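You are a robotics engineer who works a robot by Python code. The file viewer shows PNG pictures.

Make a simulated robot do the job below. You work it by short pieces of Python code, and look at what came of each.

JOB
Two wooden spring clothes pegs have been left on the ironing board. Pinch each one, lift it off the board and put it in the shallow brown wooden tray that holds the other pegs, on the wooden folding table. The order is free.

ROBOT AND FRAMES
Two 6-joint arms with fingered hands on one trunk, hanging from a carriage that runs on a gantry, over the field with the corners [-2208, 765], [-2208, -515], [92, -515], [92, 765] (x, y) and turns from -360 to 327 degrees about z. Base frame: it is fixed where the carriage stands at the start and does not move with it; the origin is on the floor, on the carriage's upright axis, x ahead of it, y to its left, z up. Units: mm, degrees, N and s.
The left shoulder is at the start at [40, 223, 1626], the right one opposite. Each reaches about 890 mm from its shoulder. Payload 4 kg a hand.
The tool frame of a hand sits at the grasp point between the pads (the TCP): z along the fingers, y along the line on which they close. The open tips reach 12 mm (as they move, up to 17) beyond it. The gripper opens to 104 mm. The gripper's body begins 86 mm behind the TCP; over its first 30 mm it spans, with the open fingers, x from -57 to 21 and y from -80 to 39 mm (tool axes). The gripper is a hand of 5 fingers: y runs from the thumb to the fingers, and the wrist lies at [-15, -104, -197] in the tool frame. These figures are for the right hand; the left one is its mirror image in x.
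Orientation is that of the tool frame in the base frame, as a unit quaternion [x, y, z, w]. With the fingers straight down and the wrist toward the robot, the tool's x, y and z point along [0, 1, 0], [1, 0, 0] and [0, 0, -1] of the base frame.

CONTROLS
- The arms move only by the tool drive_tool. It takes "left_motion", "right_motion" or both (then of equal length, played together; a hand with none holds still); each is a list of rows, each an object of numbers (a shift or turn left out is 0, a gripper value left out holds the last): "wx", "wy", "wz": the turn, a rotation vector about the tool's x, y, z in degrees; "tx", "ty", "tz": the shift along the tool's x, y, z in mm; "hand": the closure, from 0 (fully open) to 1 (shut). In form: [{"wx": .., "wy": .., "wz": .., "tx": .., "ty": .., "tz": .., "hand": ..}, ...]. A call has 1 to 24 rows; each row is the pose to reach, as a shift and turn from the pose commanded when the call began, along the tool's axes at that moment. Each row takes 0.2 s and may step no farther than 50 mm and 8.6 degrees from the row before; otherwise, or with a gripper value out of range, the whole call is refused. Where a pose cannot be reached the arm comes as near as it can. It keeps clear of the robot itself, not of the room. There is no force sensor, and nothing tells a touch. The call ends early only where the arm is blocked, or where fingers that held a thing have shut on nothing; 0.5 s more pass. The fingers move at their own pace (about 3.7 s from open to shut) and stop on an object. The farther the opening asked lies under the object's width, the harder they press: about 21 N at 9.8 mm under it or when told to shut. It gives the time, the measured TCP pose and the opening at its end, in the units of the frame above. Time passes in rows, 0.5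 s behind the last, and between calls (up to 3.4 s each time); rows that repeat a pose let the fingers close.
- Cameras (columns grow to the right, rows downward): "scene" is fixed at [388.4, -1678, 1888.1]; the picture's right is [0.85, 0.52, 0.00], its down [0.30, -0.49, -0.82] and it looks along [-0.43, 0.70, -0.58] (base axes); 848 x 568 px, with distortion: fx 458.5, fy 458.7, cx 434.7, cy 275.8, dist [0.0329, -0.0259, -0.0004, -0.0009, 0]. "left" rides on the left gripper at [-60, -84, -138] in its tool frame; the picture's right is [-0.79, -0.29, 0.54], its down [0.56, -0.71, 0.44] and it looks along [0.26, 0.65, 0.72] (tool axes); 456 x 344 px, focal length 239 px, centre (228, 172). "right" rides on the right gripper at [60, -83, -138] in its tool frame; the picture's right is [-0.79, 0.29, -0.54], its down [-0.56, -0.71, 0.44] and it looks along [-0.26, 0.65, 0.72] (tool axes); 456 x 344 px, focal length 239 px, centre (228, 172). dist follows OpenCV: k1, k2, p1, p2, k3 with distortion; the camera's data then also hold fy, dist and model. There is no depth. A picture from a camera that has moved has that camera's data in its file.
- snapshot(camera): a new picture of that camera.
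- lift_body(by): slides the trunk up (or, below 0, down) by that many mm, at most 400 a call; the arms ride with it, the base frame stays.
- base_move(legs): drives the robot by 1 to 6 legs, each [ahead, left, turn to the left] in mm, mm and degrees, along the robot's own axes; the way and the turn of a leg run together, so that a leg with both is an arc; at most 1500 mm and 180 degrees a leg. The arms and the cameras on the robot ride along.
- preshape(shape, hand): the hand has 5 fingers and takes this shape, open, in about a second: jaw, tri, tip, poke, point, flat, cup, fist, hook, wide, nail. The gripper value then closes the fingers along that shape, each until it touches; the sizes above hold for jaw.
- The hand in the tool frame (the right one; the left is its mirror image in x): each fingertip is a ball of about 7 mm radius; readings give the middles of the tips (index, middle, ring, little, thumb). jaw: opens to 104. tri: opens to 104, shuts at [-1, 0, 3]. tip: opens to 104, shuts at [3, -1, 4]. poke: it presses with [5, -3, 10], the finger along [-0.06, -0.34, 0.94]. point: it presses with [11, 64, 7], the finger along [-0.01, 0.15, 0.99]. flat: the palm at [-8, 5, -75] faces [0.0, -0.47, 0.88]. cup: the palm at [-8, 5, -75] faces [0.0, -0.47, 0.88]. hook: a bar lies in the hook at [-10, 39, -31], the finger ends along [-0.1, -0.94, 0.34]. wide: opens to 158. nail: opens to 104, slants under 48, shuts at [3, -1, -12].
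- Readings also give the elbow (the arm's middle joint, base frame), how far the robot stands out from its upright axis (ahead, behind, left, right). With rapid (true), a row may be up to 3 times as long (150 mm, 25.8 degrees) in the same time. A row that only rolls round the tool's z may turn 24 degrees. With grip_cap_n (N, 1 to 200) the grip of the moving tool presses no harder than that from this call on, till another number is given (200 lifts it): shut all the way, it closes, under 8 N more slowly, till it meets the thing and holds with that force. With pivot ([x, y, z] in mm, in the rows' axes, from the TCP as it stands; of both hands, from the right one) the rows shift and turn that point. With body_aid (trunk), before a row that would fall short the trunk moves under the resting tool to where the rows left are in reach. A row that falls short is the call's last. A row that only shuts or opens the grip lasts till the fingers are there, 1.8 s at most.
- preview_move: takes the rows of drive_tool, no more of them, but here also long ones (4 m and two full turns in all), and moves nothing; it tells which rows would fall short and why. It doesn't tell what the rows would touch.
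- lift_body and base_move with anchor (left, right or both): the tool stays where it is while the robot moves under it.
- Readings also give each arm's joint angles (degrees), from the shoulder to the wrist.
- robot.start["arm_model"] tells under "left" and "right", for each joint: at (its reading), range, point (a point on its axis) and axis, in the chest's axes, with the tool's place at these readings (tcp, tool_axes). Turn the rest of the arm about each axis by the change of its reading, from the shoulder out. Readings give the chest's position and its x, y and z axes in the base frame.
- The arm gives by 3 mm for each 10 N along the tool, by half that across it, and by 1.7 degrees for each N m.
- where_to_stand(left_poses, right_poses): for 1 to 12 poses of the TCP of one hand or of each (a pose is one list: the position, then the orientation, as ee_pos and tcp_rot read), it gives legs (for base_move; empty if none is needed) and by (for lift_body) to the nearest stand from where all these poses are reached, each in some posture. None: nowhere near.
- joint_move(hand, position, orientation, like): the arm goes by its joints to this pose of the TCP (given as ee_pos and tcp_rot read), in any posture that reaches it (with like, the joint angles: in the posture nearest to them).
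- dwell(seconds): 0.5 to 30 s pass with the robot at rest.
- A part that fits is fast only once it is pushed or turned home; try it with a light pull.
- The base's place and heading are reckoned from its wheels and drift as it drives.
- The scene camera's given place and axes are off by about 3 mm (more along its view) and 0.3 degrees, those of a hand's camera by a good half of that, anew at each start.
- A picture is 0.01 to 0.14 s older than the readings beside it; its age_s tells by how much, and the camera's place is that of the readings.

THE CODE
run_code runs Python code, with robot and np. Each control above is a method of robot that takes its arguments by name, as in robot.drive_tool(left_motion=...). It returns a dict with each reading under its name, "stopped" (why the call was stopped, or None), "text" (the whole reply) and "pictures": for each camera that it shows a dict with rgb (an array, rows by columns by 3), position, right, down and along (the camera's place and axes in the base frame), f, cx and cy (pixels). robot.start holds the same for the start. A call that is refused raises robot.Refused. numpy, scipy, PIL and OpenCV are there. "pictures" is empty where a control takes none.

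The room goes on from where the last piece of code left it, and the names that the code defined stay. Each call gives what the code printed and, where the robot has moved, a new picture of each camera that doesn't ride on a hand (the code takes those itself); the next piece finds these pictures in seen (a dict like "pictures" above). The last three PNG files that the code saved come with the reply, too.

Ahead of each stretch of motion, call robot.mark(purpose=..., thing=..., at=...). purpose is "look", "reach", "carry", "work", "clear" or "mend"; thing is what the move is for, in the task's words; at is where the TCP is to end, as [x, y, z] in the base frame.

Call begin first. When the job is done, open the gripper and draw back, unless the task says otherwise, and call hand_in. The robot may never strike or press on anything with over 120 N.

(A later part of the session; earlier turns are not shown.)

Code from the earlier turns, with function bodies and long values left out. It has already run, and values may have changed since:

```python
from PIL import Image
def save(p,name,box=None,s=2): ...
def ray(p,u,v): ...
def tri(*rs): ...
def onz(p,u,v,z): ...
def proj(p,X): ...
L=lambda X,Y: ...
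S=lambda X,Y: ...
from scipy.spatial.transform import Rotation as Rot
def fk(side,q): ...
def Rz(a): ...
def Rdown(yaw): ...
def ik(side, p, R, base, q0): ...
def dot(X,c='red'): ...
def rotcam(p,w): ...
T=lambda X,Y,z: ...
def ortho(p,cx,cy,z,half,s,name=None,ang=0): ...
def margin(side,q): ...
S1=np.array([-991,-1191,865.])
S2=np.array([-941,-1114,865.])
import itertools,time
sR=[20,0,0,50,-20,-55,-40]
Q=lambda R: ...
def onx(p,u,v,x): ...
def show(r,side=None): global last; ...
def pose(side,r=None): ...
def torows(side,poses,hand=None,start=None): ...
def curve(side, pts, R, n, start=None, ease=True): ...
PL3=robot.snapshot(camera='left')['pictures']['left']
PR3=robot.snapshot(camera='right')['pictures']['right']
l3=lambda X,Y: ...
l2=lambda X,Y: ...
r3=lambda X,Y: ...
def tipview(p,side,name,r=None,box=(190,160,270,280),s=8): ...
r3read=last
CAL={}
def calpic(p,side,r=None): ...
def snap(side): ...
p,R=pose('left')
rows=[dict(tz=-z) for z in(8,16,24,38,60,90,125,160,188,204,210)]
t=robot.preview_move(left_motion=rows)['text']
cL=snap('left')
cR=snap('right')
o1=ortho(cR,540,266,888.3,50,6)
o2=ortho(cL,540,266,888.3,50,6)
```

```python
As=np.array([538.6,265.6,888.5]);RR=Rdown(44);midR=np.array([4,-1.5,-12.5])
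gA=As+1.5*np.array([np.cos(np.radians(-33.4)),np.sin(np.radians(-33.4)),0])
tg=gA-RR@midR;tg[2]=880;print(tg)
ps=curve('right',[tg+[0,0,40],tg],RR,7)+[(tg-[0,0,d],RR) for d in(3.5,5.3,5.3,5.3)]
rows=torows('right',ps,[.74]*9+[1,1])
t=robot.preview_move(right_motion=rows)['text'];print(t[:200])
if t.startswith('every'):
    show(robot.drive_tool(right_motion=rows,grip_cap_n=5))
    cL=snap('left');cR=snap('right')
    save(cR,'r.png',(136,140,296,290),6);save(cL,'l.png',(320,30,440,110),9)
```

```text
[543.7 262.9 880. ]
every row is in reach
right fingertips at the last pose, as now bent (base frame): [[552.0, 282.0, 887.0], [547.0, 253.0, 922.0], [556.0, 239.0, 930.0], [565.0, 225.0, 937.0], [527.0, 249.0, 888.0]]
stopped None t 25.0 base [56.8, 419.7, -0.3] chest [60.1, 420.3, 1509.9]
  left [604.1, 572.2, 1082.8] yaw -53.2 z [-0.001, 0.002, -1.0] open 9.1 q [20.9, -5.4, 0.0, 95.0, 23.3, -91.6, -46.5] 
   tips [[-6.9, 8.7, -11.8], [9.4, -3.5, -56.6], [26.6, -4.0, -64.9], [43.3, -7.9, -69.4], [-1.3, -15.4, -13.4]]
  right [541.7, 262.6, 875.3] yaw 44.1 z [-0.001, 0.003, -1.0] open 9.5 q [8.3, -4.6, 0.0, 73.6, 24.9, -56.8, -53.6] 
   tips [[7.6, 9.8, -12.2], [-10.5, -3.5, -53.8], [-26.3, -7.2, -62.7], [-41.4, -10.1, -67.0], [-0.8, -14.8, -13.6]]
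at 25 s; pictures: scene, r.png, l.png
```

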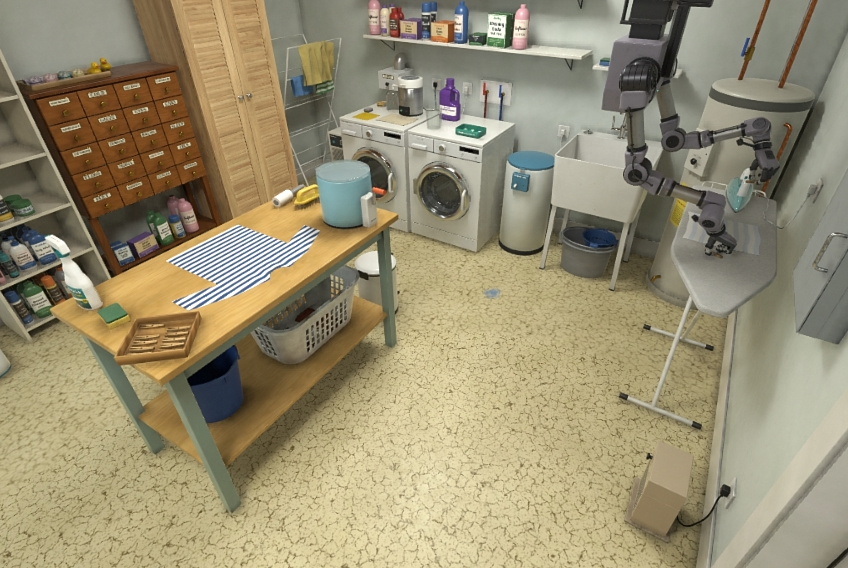

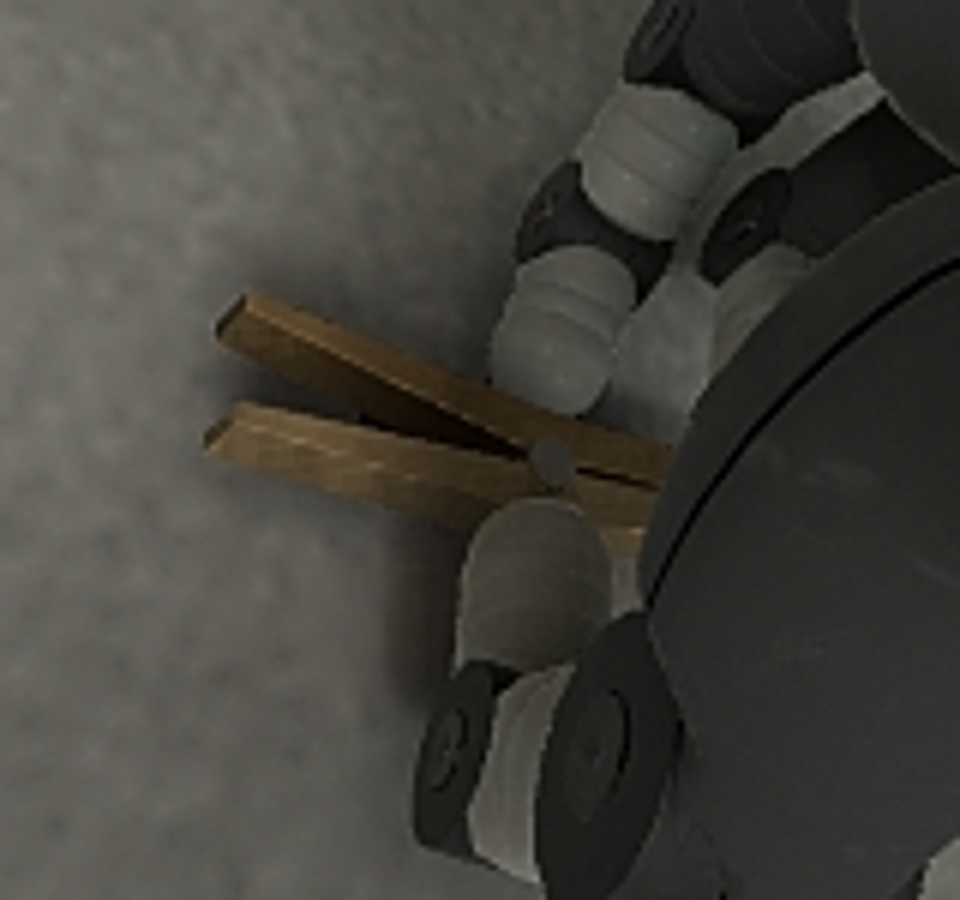

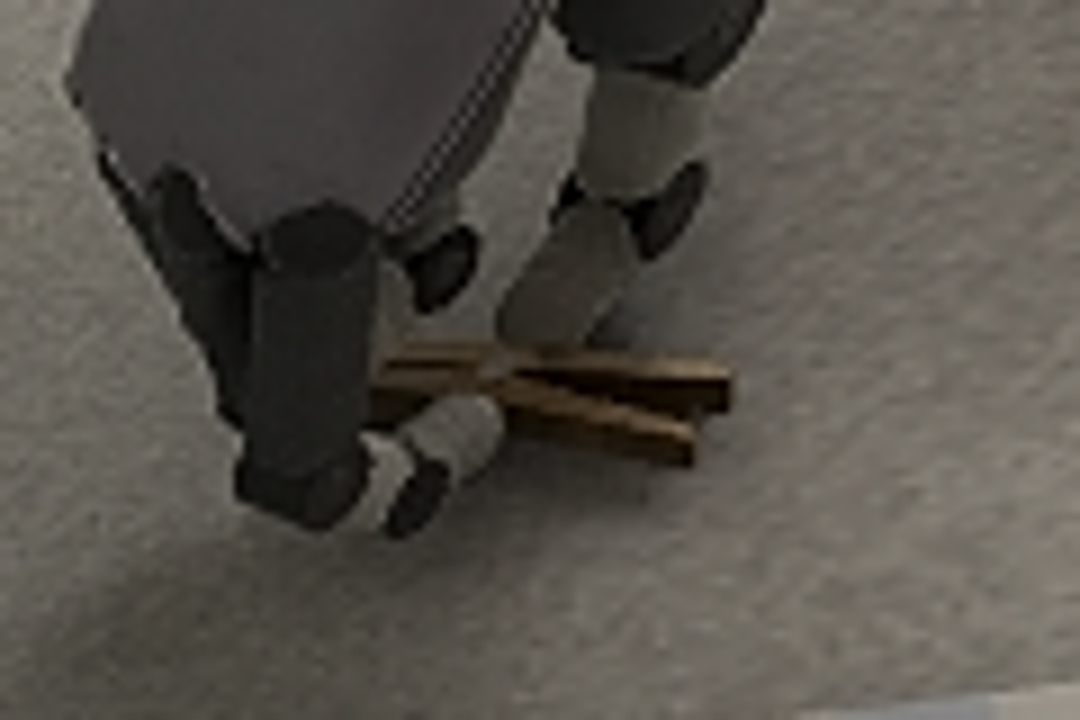

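```python
def Rplace(side,lean=0,axis=41):
    R=Rdown(axis-90+(12 if side=='left' else -13))
    a=np.array([np.cos(np.radians(axis)),np.sin(np.radians(axis)),0])
    return Rot.from_rotvec(a*np.radians(lean)).as_matrix()@R
print(Rplace('right',25)@[-15,-104,-197])
for x,h,z in itertools.product((-950,-850,-750),(-60,-70,-80),(1410,)):
    b=(x,-508,h,z);print(b)
    for n,S_,ln,dz in(('S2',S2,0,0),('S2 lean',S2,25,0),('S2 up',S2,0,110),('S1',S1,0,0)):
        print('    ',n,*ik('right',S_+[0,0,dz-10],Rplace('right',ln),b,sR))
print('left')
for x,h in itertools.product((-1100,-1000,-900),(-125,-135,-145)):
    b=(x,-508,h,1410);print(b,*ik('left',S1-[0,0,10],Rplace('left'),b,[20,0,0,50,-30,-65,70]),ik('left',S1+[0,0,100],Rplace('left'),b,[20,0,0,50,-30,-65,70])[:2])
```

```text
[ -1.   14.5 222.8]
(-950, -508, -60, 1410)
     S2 [  7.6   3.    0.   83.9   1.7 -54.4   2.1] 0.0 [-1100.8  -728.2  1073.4]
     S2 lean [ 24.    0.4   0.   64.9  -5.3 -76.4   0.8] 0.0 [-1041.3  -800.6  1108.1]
     S2 up [  9.3   3.9   0.  102.    2.3 -74.4   2.8] 0.0 [-1100.6  -739.9  1076.1]
     S1 [ 16.5  12.5   0.   70.6  13.7 -50.6  -2.8] 0.0 [-1125.4  -799.3  1096.6]
(-950, -508, -70, 1410)
     S2 [ 15.6  -7.2   0.   74.   -2.3 -52.9  -7.6] 0.0 [-1064.3  -720.6  1089.2]
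     S2 lean [ 33.   -9.1   0.   49.3 -12.6 -69.9  -2.6] 0.0 [-1022.6  -801.   1141.6]
     S2 up [ 17.   -9.1   0.   92.3  -3.9 -72.6  -8.3] 0.0 [-1051.   -723.8  1093.9]
     S1 [ 27.    1.8   0.   57.9   8.8 -48.5 -11.9] 0.0 [-1093.1  -797.7  1117.4]
(-950, -508, -80, 1410)
     S2 [ 22.5 -15.9   0.   61.8  -6.3 -49.1 -14. ] 0.0 [-1042.9  -721.9  1115.8]
     S2 lean [ 45.1 -17.1   0.   24.5 -18.2 -58.6  -1.1] 0.0 [-1018.9  -819.   1199.3]
     S2 up [ 22.6 -19.7   0.   81.4  -9.1 -68.8 -15.6] 0.0 [-1022.   -716.2  1122.6]
     S1 [ 38.   -7.5   0.   39.3   4.8 -41.7 -17.9] 0.0 [-1077.7  -808.5  1159.8]
(-850, -508, -60, 1410)
     S2 [ -0.9  16.9   0.   90.7  15.2 -52.8   2.8] 0.0 [-1097.   -726.1  1080.3]
     S2 lean [ 15.7  11.6   0.   75.7   6.2 -78.9  -2.2] 0.0 [-1022.7  -792.7  1093.6]
     S2 up [ -0.9  23.5   0.  109.1  18.3 -70.1  10. ] 0.0 [-1129.4  -744.5  1094. ]
     S1 [  9.3  24.8   0.   75.   27.9 -48.8  -5.6] 0.0 [-1107.8  -795.9  1106.6]
(-850, -508, -70, 1410)
     S2 [  9.7   5.1   0.   82.5  11.4 -55.7 -10.5] 0.0 [-1044.7  -714.8  1077.3]
     S2 lean [ 25.6   0.4   0.   62.9  -3.  -75.2  -9.5] 0.0 [-987.7 -788.1 1112.9]
     S2 up [ 11.1   6.7   0.  100.6  11.2 -74.8  -6.4] 0.0 [-1050.7  -725.5  1080.5]
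     S1 [ 22.   12.7   0.   64.2  22.2 -51.  -17.5] 0.0 [-1064.3  -792.5  1110.2]
(-850, -508, -80, 1410)
     S2 [ 18.2  -5.2   0.   72.    7.  -55.  -20.1] 0.0 [-1008.1  -714.3  1093.9]
     S2 lean [ 35.   -9.1   0.   46.4 -10.1 -68.3 -12.8] 0.0 [-970.8 -793.1 1149.1]
     S2 up [ 19.3  -6.6   0.   90.5   4.5 -74.4 -17.6] 0.0 [-998.9 -718.5 1097.4]
     S1 [ 33.5   2.1   0.   48.8  17.4 -48.  -26.3] 0.0 [-1037.6  -800.2  1140.1]
(-750, -508, -60, 1410)
     S2 [ -9.8  32.3   0.   92.   29.5 -45.    4.3] 0.0 [-1092.1  -729.1  1118.2]
     S2 lean [  7.9  24.6   0.   80.5  19.6 -76.5  -3.1] 0.0 [-1010.5  -789.1  1104.3]
     S2 up [-16.2  48.3   0.  110.3  33.  -52.6  21.6] 0.0 [-1163.   -752.4  1181.7]
     S1 [  3.3  36.9   0.   73.3  44.6 -43.5 -11.7] 0.0 [-1079.   -797.6  1137.2]
(-750, -508, -70, 1410)
     S2 [  4.6  19.1   0.   85.2  26.2 -53.6 -11.9] 0.0 [-1032.7  -713.   1088.3]
     S2 lean [ 20.5  11.6   0.   69.1   8.5 -76.6 -13.6] 0.0 [-960.9 -783.4 1105.1]
     S2 up [  4.   25.8   0.  103.6  28.1 -69.2  -1.9] 0.0 [-1068.8  -721.9  1103.1]
     S1 [ 19.3  24.    0.   63.4  37.1 -50.2 -24.4] 0.0 [-1031.9  -794.4  1123.4]
(-750, -508, -80, 1410)
     S2 [ 15.6   7.2   0.   75.8  21.  -56.9 -23.8] 0.0 [-984.  -712.9 1089.4]
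     S2 lean [ 31.1   0.7   0.   54.5  -0.3 -72.  -20. ] 0.0 [-931.2 -787.2 1130.9]
     S2 up [ 16.3   9.1   0.   94.3  20.  -75.1 -16.7] 0.0 [-994.6 -718.1 1092.4]
     S1 [ 33.2  12.3   0.   48.3  30.7 -50.  -34.9] 0.0 [-998.4 -805.  1145.2]
left
(-1100, -508, -125, 1410) [ 19.4  11.4   0.   59.2 -26.9 -76.6  90.3] 0.0 [-965.2 -822.8 1101.9] (array([ 19.1,  14.1,   0. ,  79.9, -23.5, -94.7,  80.8]), 0.0)
(-1100, -508, -135, 1410) [  7.3  22.5   0.   70.8 -14.7 -82.   96.9] 0.0 [-927.2 -836.8 1098.5] (array([   5.6,   29.6,    0. ,   91.2,   -7.6, -100.4,   92.8]), 0.0)
(-1100, -508, -145, 1410) [ -8.4  35.    0.   80.4  -0.  -84.2 109.4] 0.0 [-882.4 -868.7 1126.6] (array([-17.7,  52.6,   0. , 102.4,  17.7, -98. , 118.5]), 0.0)
(-1000, -508, -125, 1410) [ 29.9   2.2   0.   44.6 -36.3 -75.5  96.6] 0.0 [-942.3 -838.1 1126.8] (array([ 28.4,   2.6,   0. ,  67.6, -34.7, -93.1,  83.9]), 0.0)
(-1000, -508, -135, 1410) [ 19.2  12.1   0.   59.3 -25.7 -82.4  97.9] 0.0 [-917.9 -843.4 1102.2] (array([  18.8,   15.1,    0. ,   79.9,  -23.1, -100.4,   88.8]), 0.0)
(-1000, -508, -145, 1410) [  6.9  23.3   0.   71.1 -12.8 -87.8 104.7] 0.0 [-882.3 -863.8 1099.7] (array([   4.9,   30.7,    0. ,   91.4,   -5.6, -106.2,  101.4]), 0.0)
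(-900, -508, -125, 1410) [ 52.   -4.7   0.    2.4 -45.3 -64.1 115.7] 1.9 [-928.8 -889.4 1222.7] (array([ 39.6,  -6. ,   0. ,  48.2, -41.6, -89.6,  92.8]), 0.0)
(-900, -508, -135, 1410) [ 33.3   3.8   0.   38.7 -34.4 -78.6 104.7] 0.0 [-905.6 -861.3 1139.6] (array([ 30.8,   4.6,   0. ,  63.6, -33.2, -97.1,  92.1]), 0.0)
(-900, -508, -145, 1410) [ 21.7  13.7   0.   55.1 -23.4 -86.1 105.3] 0.0 [-882.2 -867.5 1110.6] (array([  20.6,   17.1,    0. ,   76.5,  -21. , -104.5,   96.6]), 0.0)
at 25 s; pictures: none, as the robot has not moved
```

```python
T1=np.array([-830,-508,0.]);h1=-68
rel=Rz(-h1)@(S2-T1);ch=np.array(last['chest position']);tg=np.array([ch[0]+rel[0],ch[1]+rel[1],1075]);print(tg)
p,R=pose('right')
ps=[(p+[0,0,d],R) for d in(8,16,24)]
ps+=curve('right',[p+[0,0,130],tg],Rdown(6),10,start=ps[-1])
rows=torows('right',ps)
t=robot.preview_move(right_motion=rows)['text'];print(t[:100])
if t.startswith('every'):
    robot.mark(purpose='carry',thing='near clothes peg',at=tg.tolist())
    show(robot.drive_tool(right_motion=rows))
    cL=snap('left');cR=snap('right');save(cL,'l.png');save(cR,'r.png')
```

```text
[ 580.4   90.4 1075. ]
every row is in reach
right fingertips at the last pose, as now bent (base frame): [[590.0, 99.0, 10
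stopped None t 28.1 base [56.8, 419.7, -0.3] chest [60.0, 420.3, 1509.9]
  left [604.0, 572.4, 1082.7] yaw -53.2 z [-0.001, 0.002, -1.0] open 9.1 q [20.9, -5.4, 0.0, 95.1, 23.3, -91.6, -46.5] 
   tips [[-6.9, 8.7, -11.8], [9.4, -3.5, -56.6], [26.6, -4.0, -64.9], [43.3, -7.9, -69.4], [-1.3, -15.4, -13.4]]
  right [579.9, 88.6, 1075.9] yaw 6.2 z [0.0, 0.0, -1.0] open 9.6 q [8.1, 14.1, 0.0, 104.7, 16.5, -75.4, -2.3] 
   tips [[7.1, 8.3, -12.0], [-10.0, -1.9, -56.6], [-26.1, -5.8, -64.1], [-42.8, -8.4, -69.5], [1.0, -14.6, -14.4]]
at 28 s; pictures: scene, l.png, r.png
```

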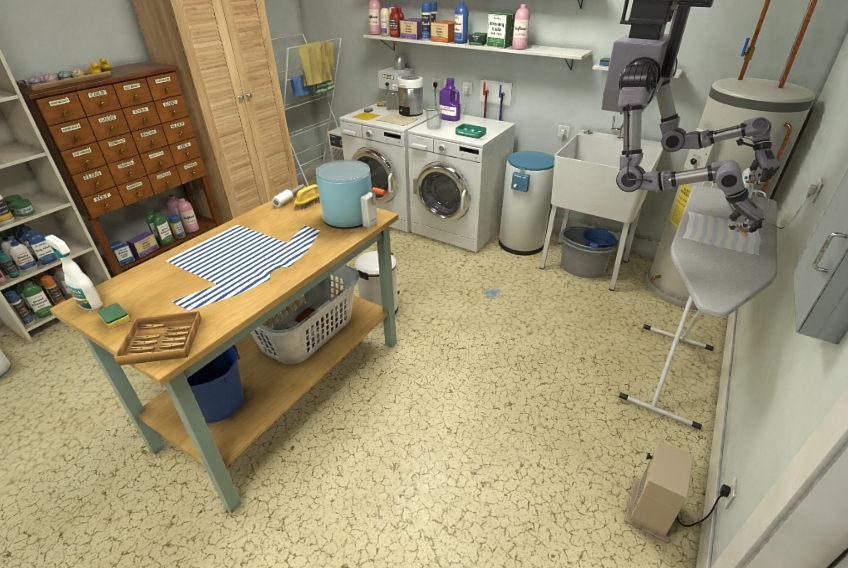

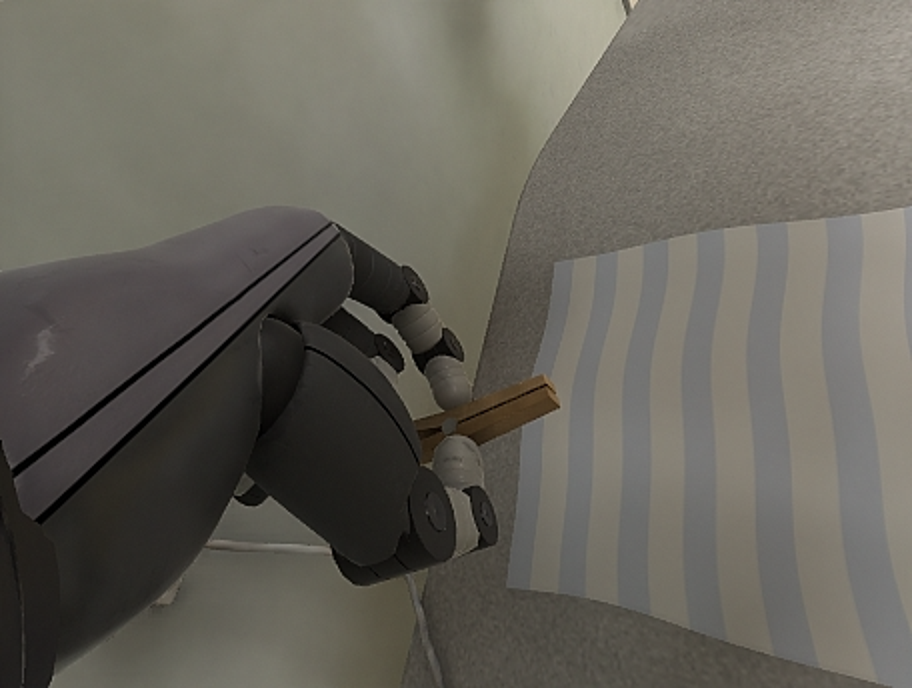

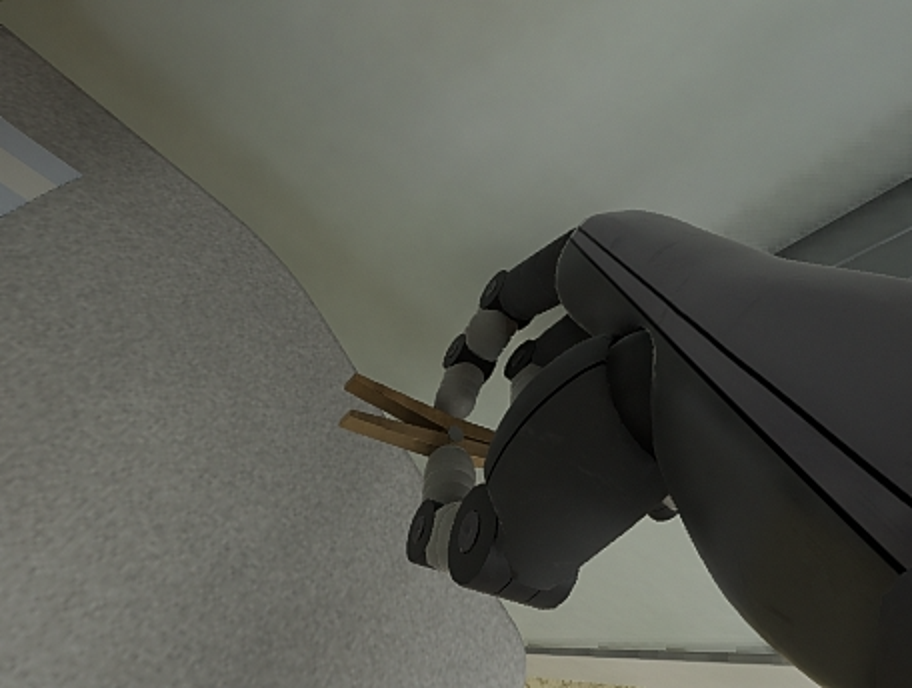

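```python
def basepose(r=None):
    r=r or last;c=r['chest position'];a=r['chest axes'][0];return c[0],c[1],np.degrees(np.arctan2(a[1],a[0])),c[2]
def leg(x,y,h):
    bx,by,bh,_=basepose();th=h-bh;v=Rz(-bh-th/2)@[x-bx,y-by,0]/np.sinc(th/360)
    return [float(v[0]),float(v[1]),float(th)]
def sweep(lg,pts,n=8):
    bx,by,bh,_=basepose();b=np.array([bx,by,0])
    for t in np.linspace(0,1,n+1):
        th=lg[2]*t;c=b+Rz(bh+th/2)@[lg[0]*t,lg[1]*t,0]*np.sinc(th/360)
        print(c[:2],*[c+Rz(th)@(np.array(p)-b) for p in pts])
lg=leg(-830,-505,-68);print(lg)
sweep(lg,[last['left_ee_pos'],last['right_ee_pos'],last['right_elbow']])
robot.mark(purpose='carry',thing='both clothes pegs, to the wooden tray',at=[-941,-1114,1075])
show(robot.base_move(legs=[lg]))
cL=snap('left');cR=snap('right');save(cL,'l.png');save(cR,'r.png')
```

```text
[-232.79914907167114, -1342.1565360745835, -67.90832683100679]
[ 60.  420.3] [ 604.   572.4 1082.7] [ 579.9   88.6 1075.9] [ 176.1  114.1 1181.2]
[ 18.3 255.4] [ 578.8  325.5 1082.7] [ 483.6 -149.4 1075.9] [  88.   -64.6 1181.2]
[-47.2  98.4] [ 517.5   85.  1082.7] [ 353.2 -370.7 1075.9] [ -25.6 -228.4 1181.2]
[-135.2  -47.2] [ 421.3 -143.8 1082.7] [ 191.5 -570.2 1075.9] [-162.1 -373.6 1181.2]
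[-243.8 -178.2] [ 292.4 -355.9 1082.7] [   2.2 -743.7 1075.9] [-318.5 -497.  1181.2]
[-370.4 -291.7] [ 133.7 -546.6 1082.7] [-210.6 -887.4 1075.9] [-491.4 -596.1 1181.2]
[-512.5 -385.4] [ -51.5 -711.8 1082.7] [-442.4 -998.1 1075.9] [-677.  -668.5 1181.2]
[-666.8 -457. ] [-259.1 -847.9 1082.7] [ -687.9 -1073.3  1075.9] [-871.4 -712.7 1181.2]
[-830. -505.] [-484.5 -951.9 1082.7] [ -941.8 -1111.5  1075.9] [-1070.1  -727.7  1181.2]
stopped None t 35.0 base [-837.4, -511.7, -68.4] chest [-839.3, -510.4, 1510.7]
  left [-494.0, -961.9, 1084.0] yaw -121.5 z [0.002, -0.001, -1.0] open 9.4 q [20.9, -5.4, 0.0, 95.0, 23.3, -91.6, -46.5] 
   tips [[-6.9, 8.7, -11.8], [9.4, -3.5, -56.6], [26.6, -4.0, -64.9], [43.3, -7.9, -69.4], [-1.2, -16.3, -12.5]]
  right [-954.9, -1117.5, 1075.9] yaw -62.2 z [0.0, -0.002, -1.0] open 9.4 q [8.1, 13.9, 0.0, 104.7, 16.4, -75.3, -2.3] 
   tips [[7.1, 8.3, -12.0], [-10.0, -1.9, -56.6], [-26.1, -5.8, -64.1], [-42.8, -8.4, -69.5], [0.8, -15.0, -13.3]]
at 35 s; pictures: scene, l.png, r.png
```

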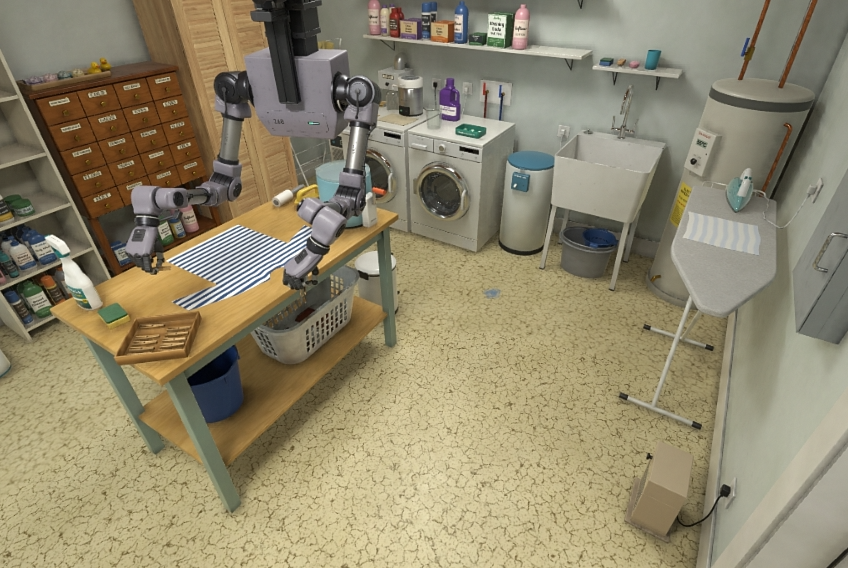

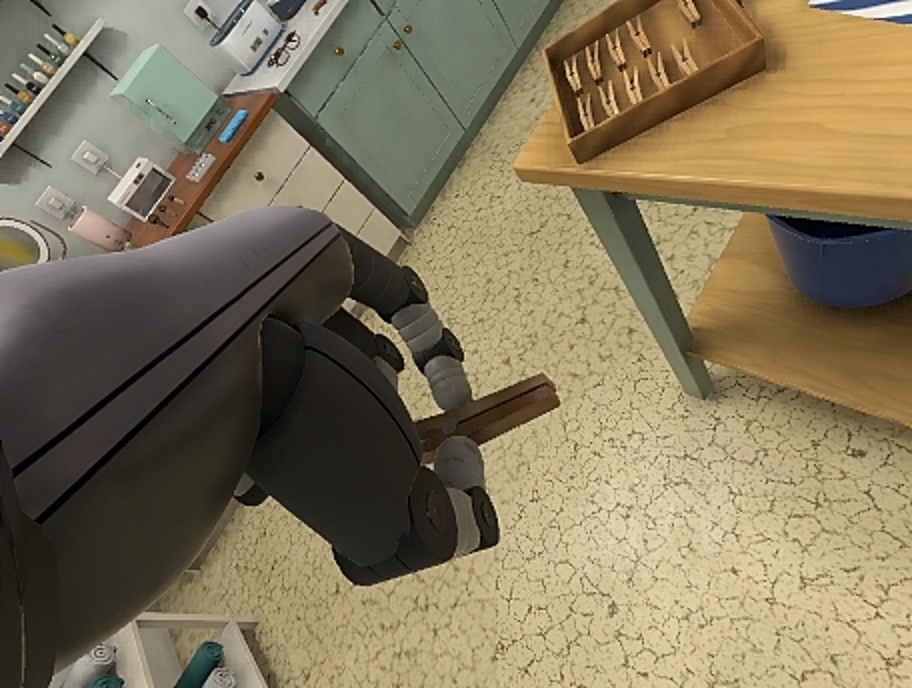

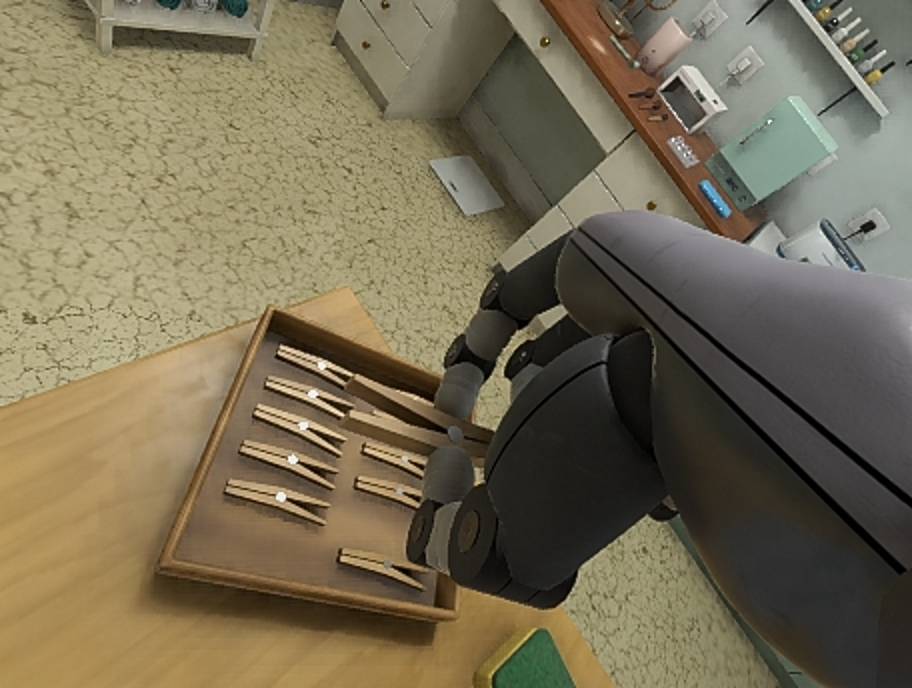

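```python
cL0,cR0=cL,cR
print('rim',tri(ray(cL,569/2,142/2),ray(cR,272/2,307/2)),tri(ray(cL,763/2,38/2),ray(cR,157/2,571/2)),'table',tri(ray(cL,513/2,164/2),ray(cR,349/2,286/2)))
X,_=tri(ray(cL,763/2,38/2),ray(cR,157/2,571/2))
if X[2]<920:
    robot.mark(purpose='carry',thing='near clothes peg, into the wooden tray',at=[-950,-1117,865])
    show(robot.lift_body(by=-100))
    cL=snap('left');cR=snap('right');save(cL,'l.png',(240,0,440,120),5);save(cR,'r.png',(20,110,260,310),5);save(cR0,'r0.png',(60,140,260,320),5)
```

```text
rim (array([ -807.3, -1196.9,   879.5]), [0.4, 0.4]) (array([ -930. , -1053.4,   879.2]), [3.3, 3.3]) table (array([ -800.4, -1295. ,   846.7]), [0.5, 0.5])
stopped None t 36.8 base [-837.6, -511.7, -68.4] chest [-839.0, -510.8, 1410.3]
  left [-496.2, -962.2, 984.5] yaw -121.5 z [0.001, -0.002, -1.0] open 9.4 q [20.9, -5.4, 0.0, 95.2, 23.3, -91.6, -46.5] 
   tips [[-6.9, 8.7, -11.8], [9.4, -3.5, -56.6], [26.6, -4.0, -64.9], [43.3, -7.9, -69.4], [-1.2, -16.3, -12.5]]
  right [-955.0, -1116.0, 976.9] yaw -62.2 z [0.0, -0.002, -1.0] open 9.4 q [8.1, 14.0, 0.0, 104.9, 16.4, -75.5, -2.3] 
   tips [[7.1, 8.3, -12.0], [-10.0, -1.9, -56.6], [-26.1, -5.8, -64.1], [-42.8, -8.4, -69.5], [0.8, -15.0, -13.3]]
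at 37 s; pictures: scene, l.png, r.png, r0.png
```

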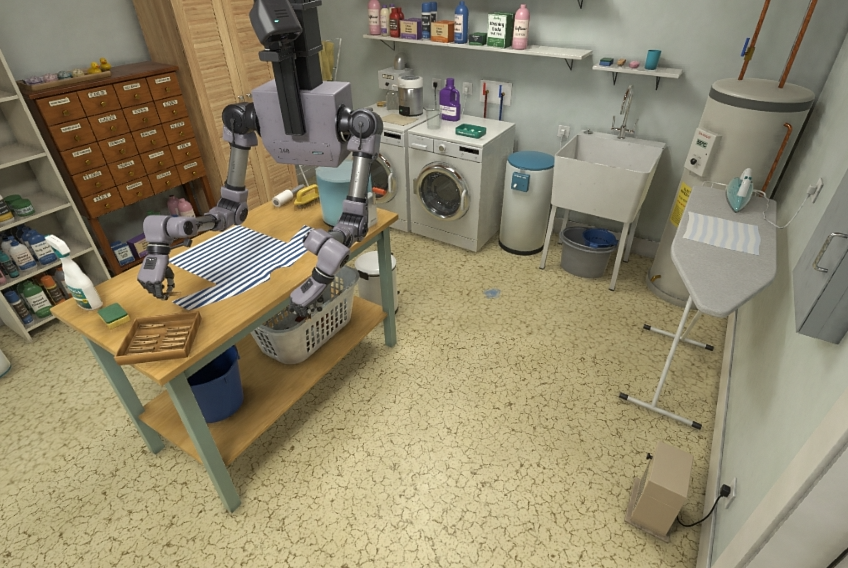

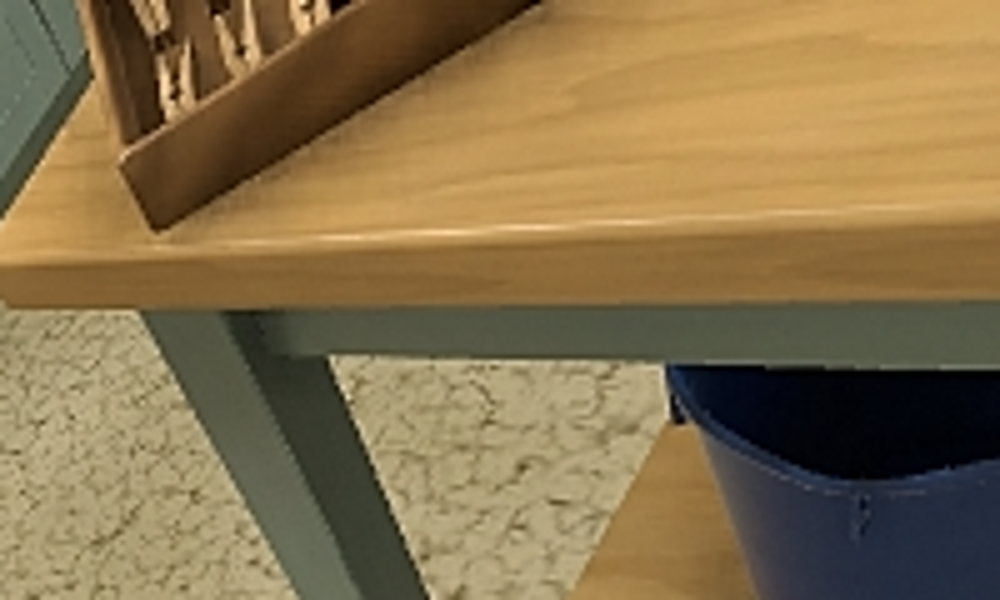

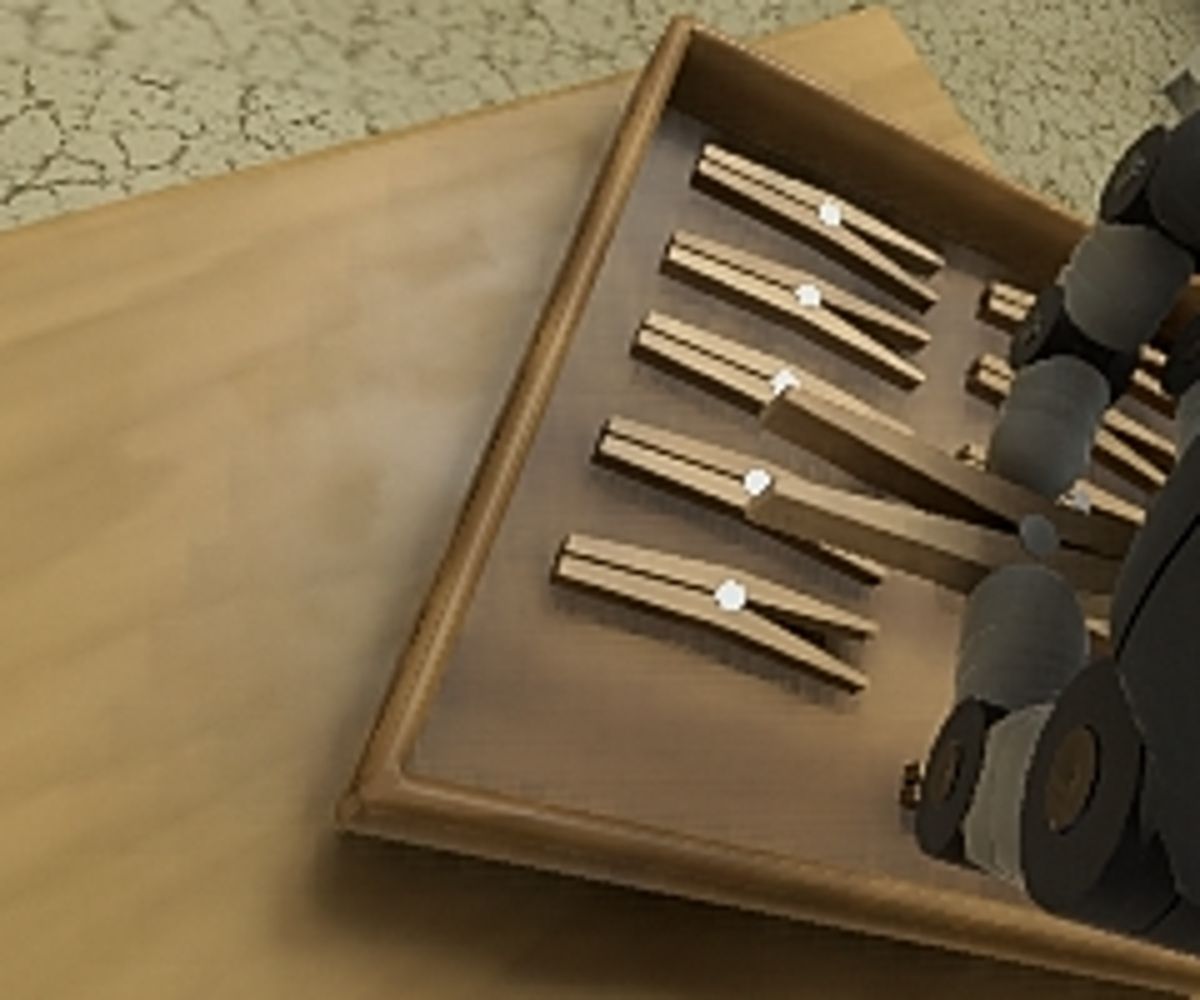

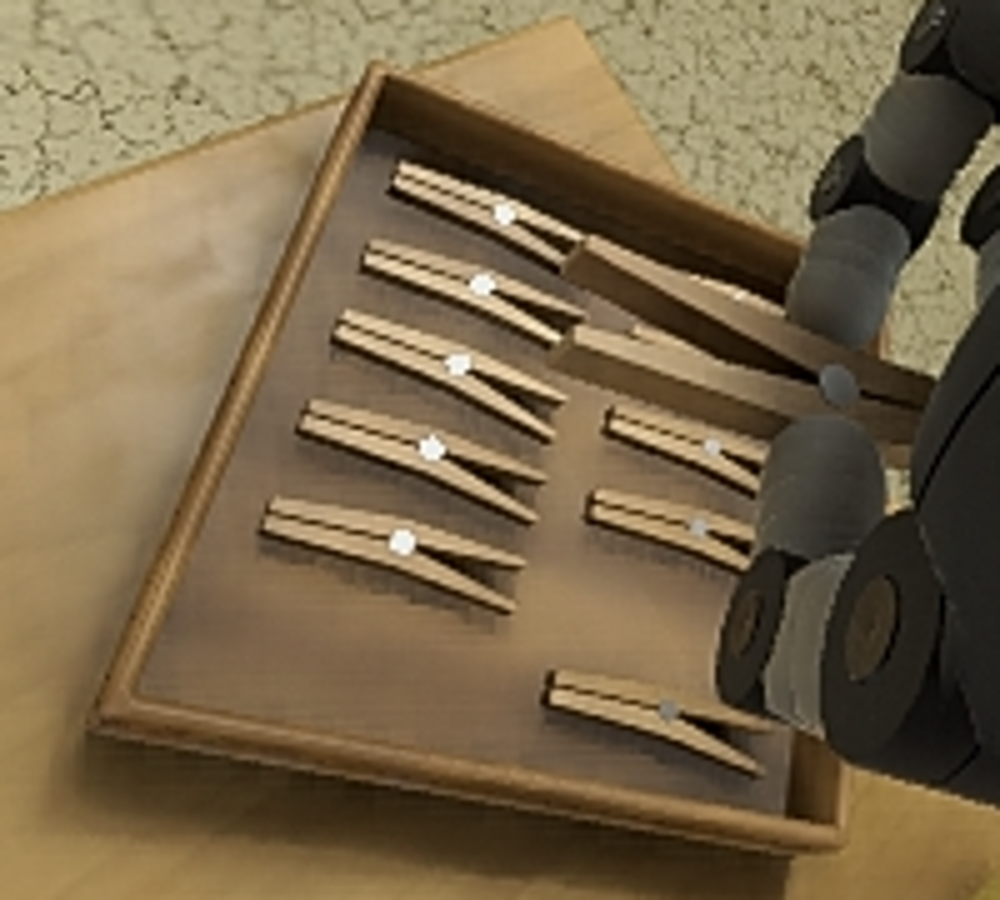

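```python
cR1=cR
a_=lambda X,Y:ray(cR1,20+X/5,110+Y/5);b_=lambda X,Y:ray(cR0,60+X/5,140+Y/5)
for n,a,b,c in[('s5',(731,596),(402,541),(685.5,61)),('s4',(757,481),(432,447),(659,75)),('s3',(785,382),(458,363),(633,89)),('s2',(807,296),(482,285),(609,103)),('s1',(830,213),(504,213),(586,117)),('rim far',(682,18),(377,63),(569,142)),('rim near',(340,812),(92,722),(763,38))]:
    print(n,tri(a_(*a),b_(*b)),tri(a_(*a),b_(*b),ray(cL0,c[0]/2,c[1]/2)))
TC=np.array([-941,-1190,0.])
ortho(cR0,TC[0],TC[1],861,120,4,'a.png',ang=41);ortho(cR1,TC[0],TC[1],879,120,4,'b.png',ang=41)
save(cL0,'l.png',(265,0,390,85),8)
```

```text
s5 (array([ -934.5, -1134.5,   854.9]), [0.1, 0.1]) (array([ -934.5, -1133.4,   858.7]), [0.7, 0.2, 0.8])
s4 (array([ -915.5, -1156.2,   853.9]), [0.5, 0.5]) (array([ -916. , -1153.5,   860.2]), [0.9, 0.6, 0.5])
s3 (array([ -898.1, -1174.7,   859.1]), [0.4, 0.4]) (array([ -898.2, -1174.4,   860.4]), [0.6, 0.5, 0.7])
s2 (array([ -879.5, -1197.5,   855. ]), [0.3, 0.3]) (array([ -880.4, -1195. ,   859.6]), [0.7, 0.3, 0.5])
s1 (array([ -862.3, -1215.4,   860.3]), [0.3, 0.3]) (array([ -862. , -1216.2,   858.9]), [0.4, 0.3, 0.3])
rim far (array([ -805.2, -1196.6,   878.7]), [0.4, 0.4]) (array([ -806.1, -1195.5,   880.7]), [0.6, 0.3, 0.4])
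rim near (array([ -927.6, -1056.2,   824.9]), [0.8, 0.8]) (array([ -929.1, -1051.5,   880. ]), [3.6, 1.3, 4.7])
at 37 s; pictures: a.png, b.png, l.png
```

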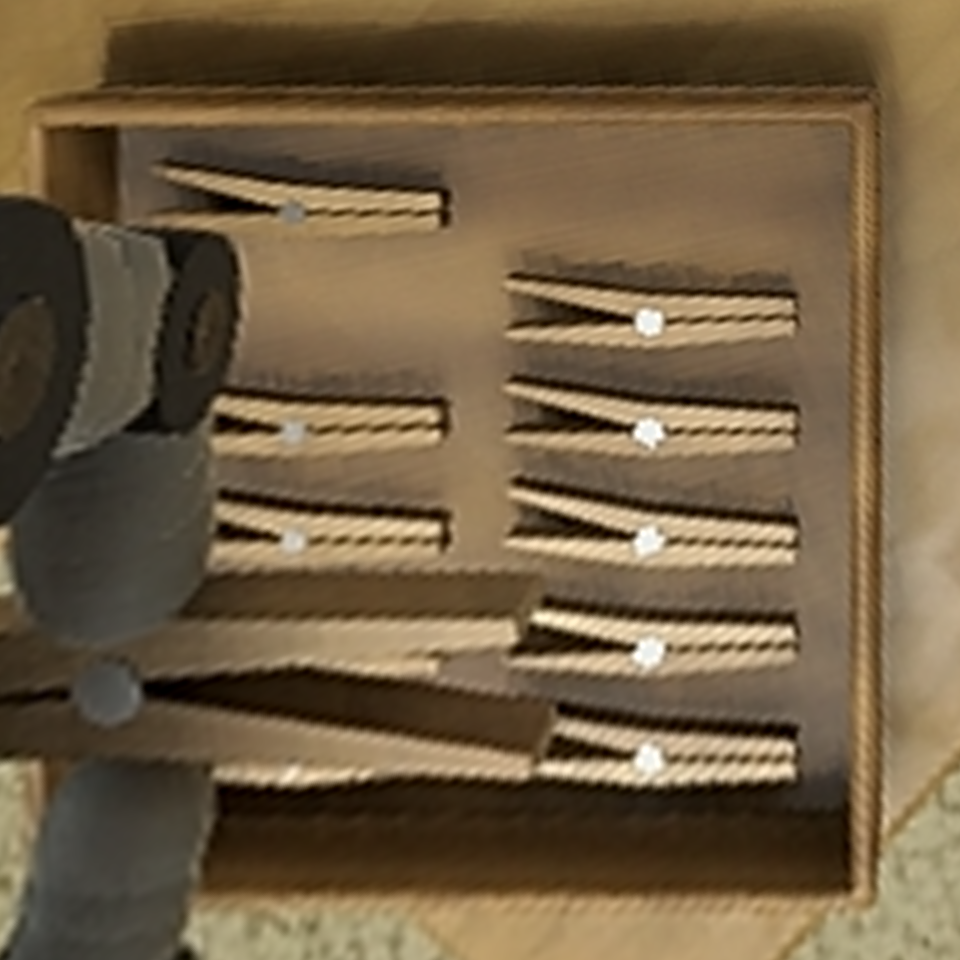

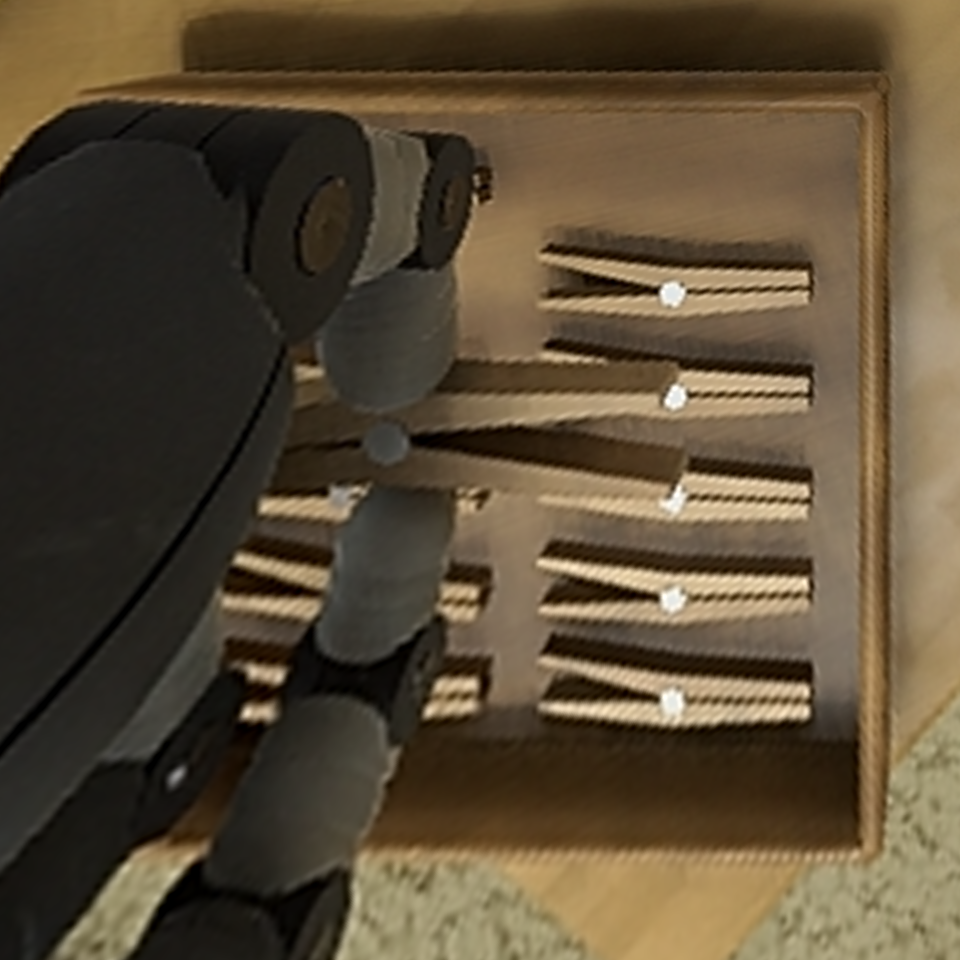

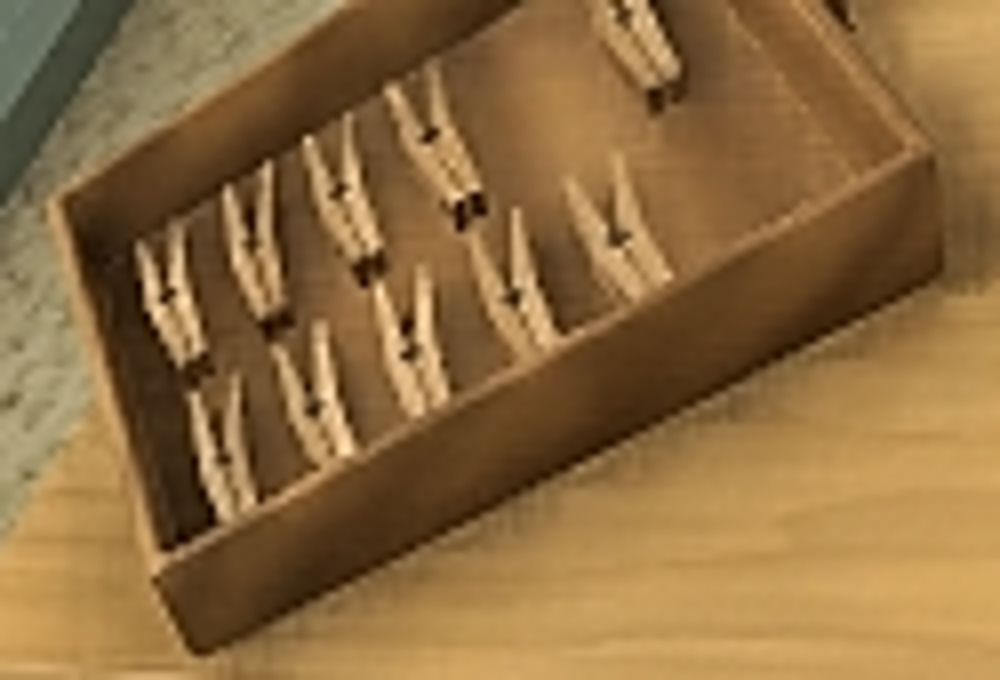

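```python
rr={'left_ee_pos':[629.7,301.6,875.5],'left_tcp_rot':[0.949,0.316,0,-0.001]}
c1=calpic(PL3,'left',rr);c2=calpic(PR3,'right',r3read);p,R=pose('left',rr)
for n,a,b in[('thumb IP disc',(487,705),(432,255)),('index DIP disc',(398,190),(612,555)),('thumb tip',(405,538),(528,385)),('index tip',(400,345),(590,497)),('spring',(382,437),(570,428)),('head',(682,325),(398,412))]:
    X,e=tri(ray(c1,160+a[0]/6,140+a[1]/6),ray(c2,130+b[0]/9,b[1]/9));print(n,e,R.T@(X-p))
# right hand now, points on planes x=const of the tool frame
ct=dict(cR1);ct.update(CAL['right'])
for n,uv,xs in[('IP',(945,775),(6,9,12)),('MCP',(1072,775),(8,12,16)),('DIP',(1040,330),(14,17)),('PIP',(1130,175),(16,19))]:
    print(n,[onx(ct,20+uv[0]/5,110+uv[1]/5,x) for x in xs])
for n,uv in[('spring',(1038,535)),('t1',(782,395)),('t2',(762,490))]:
    print(n,[onz(ct,20+uv[0]/5,110+uv[1]/5,z) for z in(-12,-14,-16)])
sc=robot.snapshot(camera='scene')['pictures']['scene'];save(sc,'a.png',(120,250,200,320),12);save(sc,'b.png',(270,260,340,330),12)
```

```text
thumb IP disc [1.1, 1.1] [ -6.7 -37.7 -19.3]
index DIP disc [1.3, 1.3] [-16.1  23.6 -15.2]
thumb tip [0.5, 0.5] [ -0.7 -14.5 -13. ]
index tip [0.1, 0.1] [ -6.5   8.7 -11.3]
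spring [0.1, 0.1] [ -2.3  -3.  -14.7]
head [0.4, 0.4] [-37.5 -11.6 -14.3]
IP [array([  6. , -37.9, -16.5]), array([  9. , -40.5, -23.3]), array([ 12. , -43. , -30.1])]
MCP [array([  8. , -43.9, -47. ]), array([ 12., -47., -54.]), array([ 16. , -50. , -61.1])]
DIP [array([ 14. ,  25.9, -13.4]), array([ 17. ,  18.8, -21.5])]
PIP [array([ 16. ,  46.2, -29.6]), array([ 19. ,  37.4, -37. ])]
spring [array([  3. ,  -2.6, -12. ]), array([  3.9,  -3.8, -14. ]), array([  4.8,  -5.1, -16. ])]
t1 [array([ 41.5,  -5.6, -12. ]), array([ 41.8,  -6.8, -14. ]), array([ 42.1,  -8.1, -16. ])]
t2 [array([ 38.1, -17.9, -12. ]), array([ 38.4, -18.9, -14. ]), array([ 38.7, -19.9, -16. ])]
at 37 s; pictures: a.png, b.png
```

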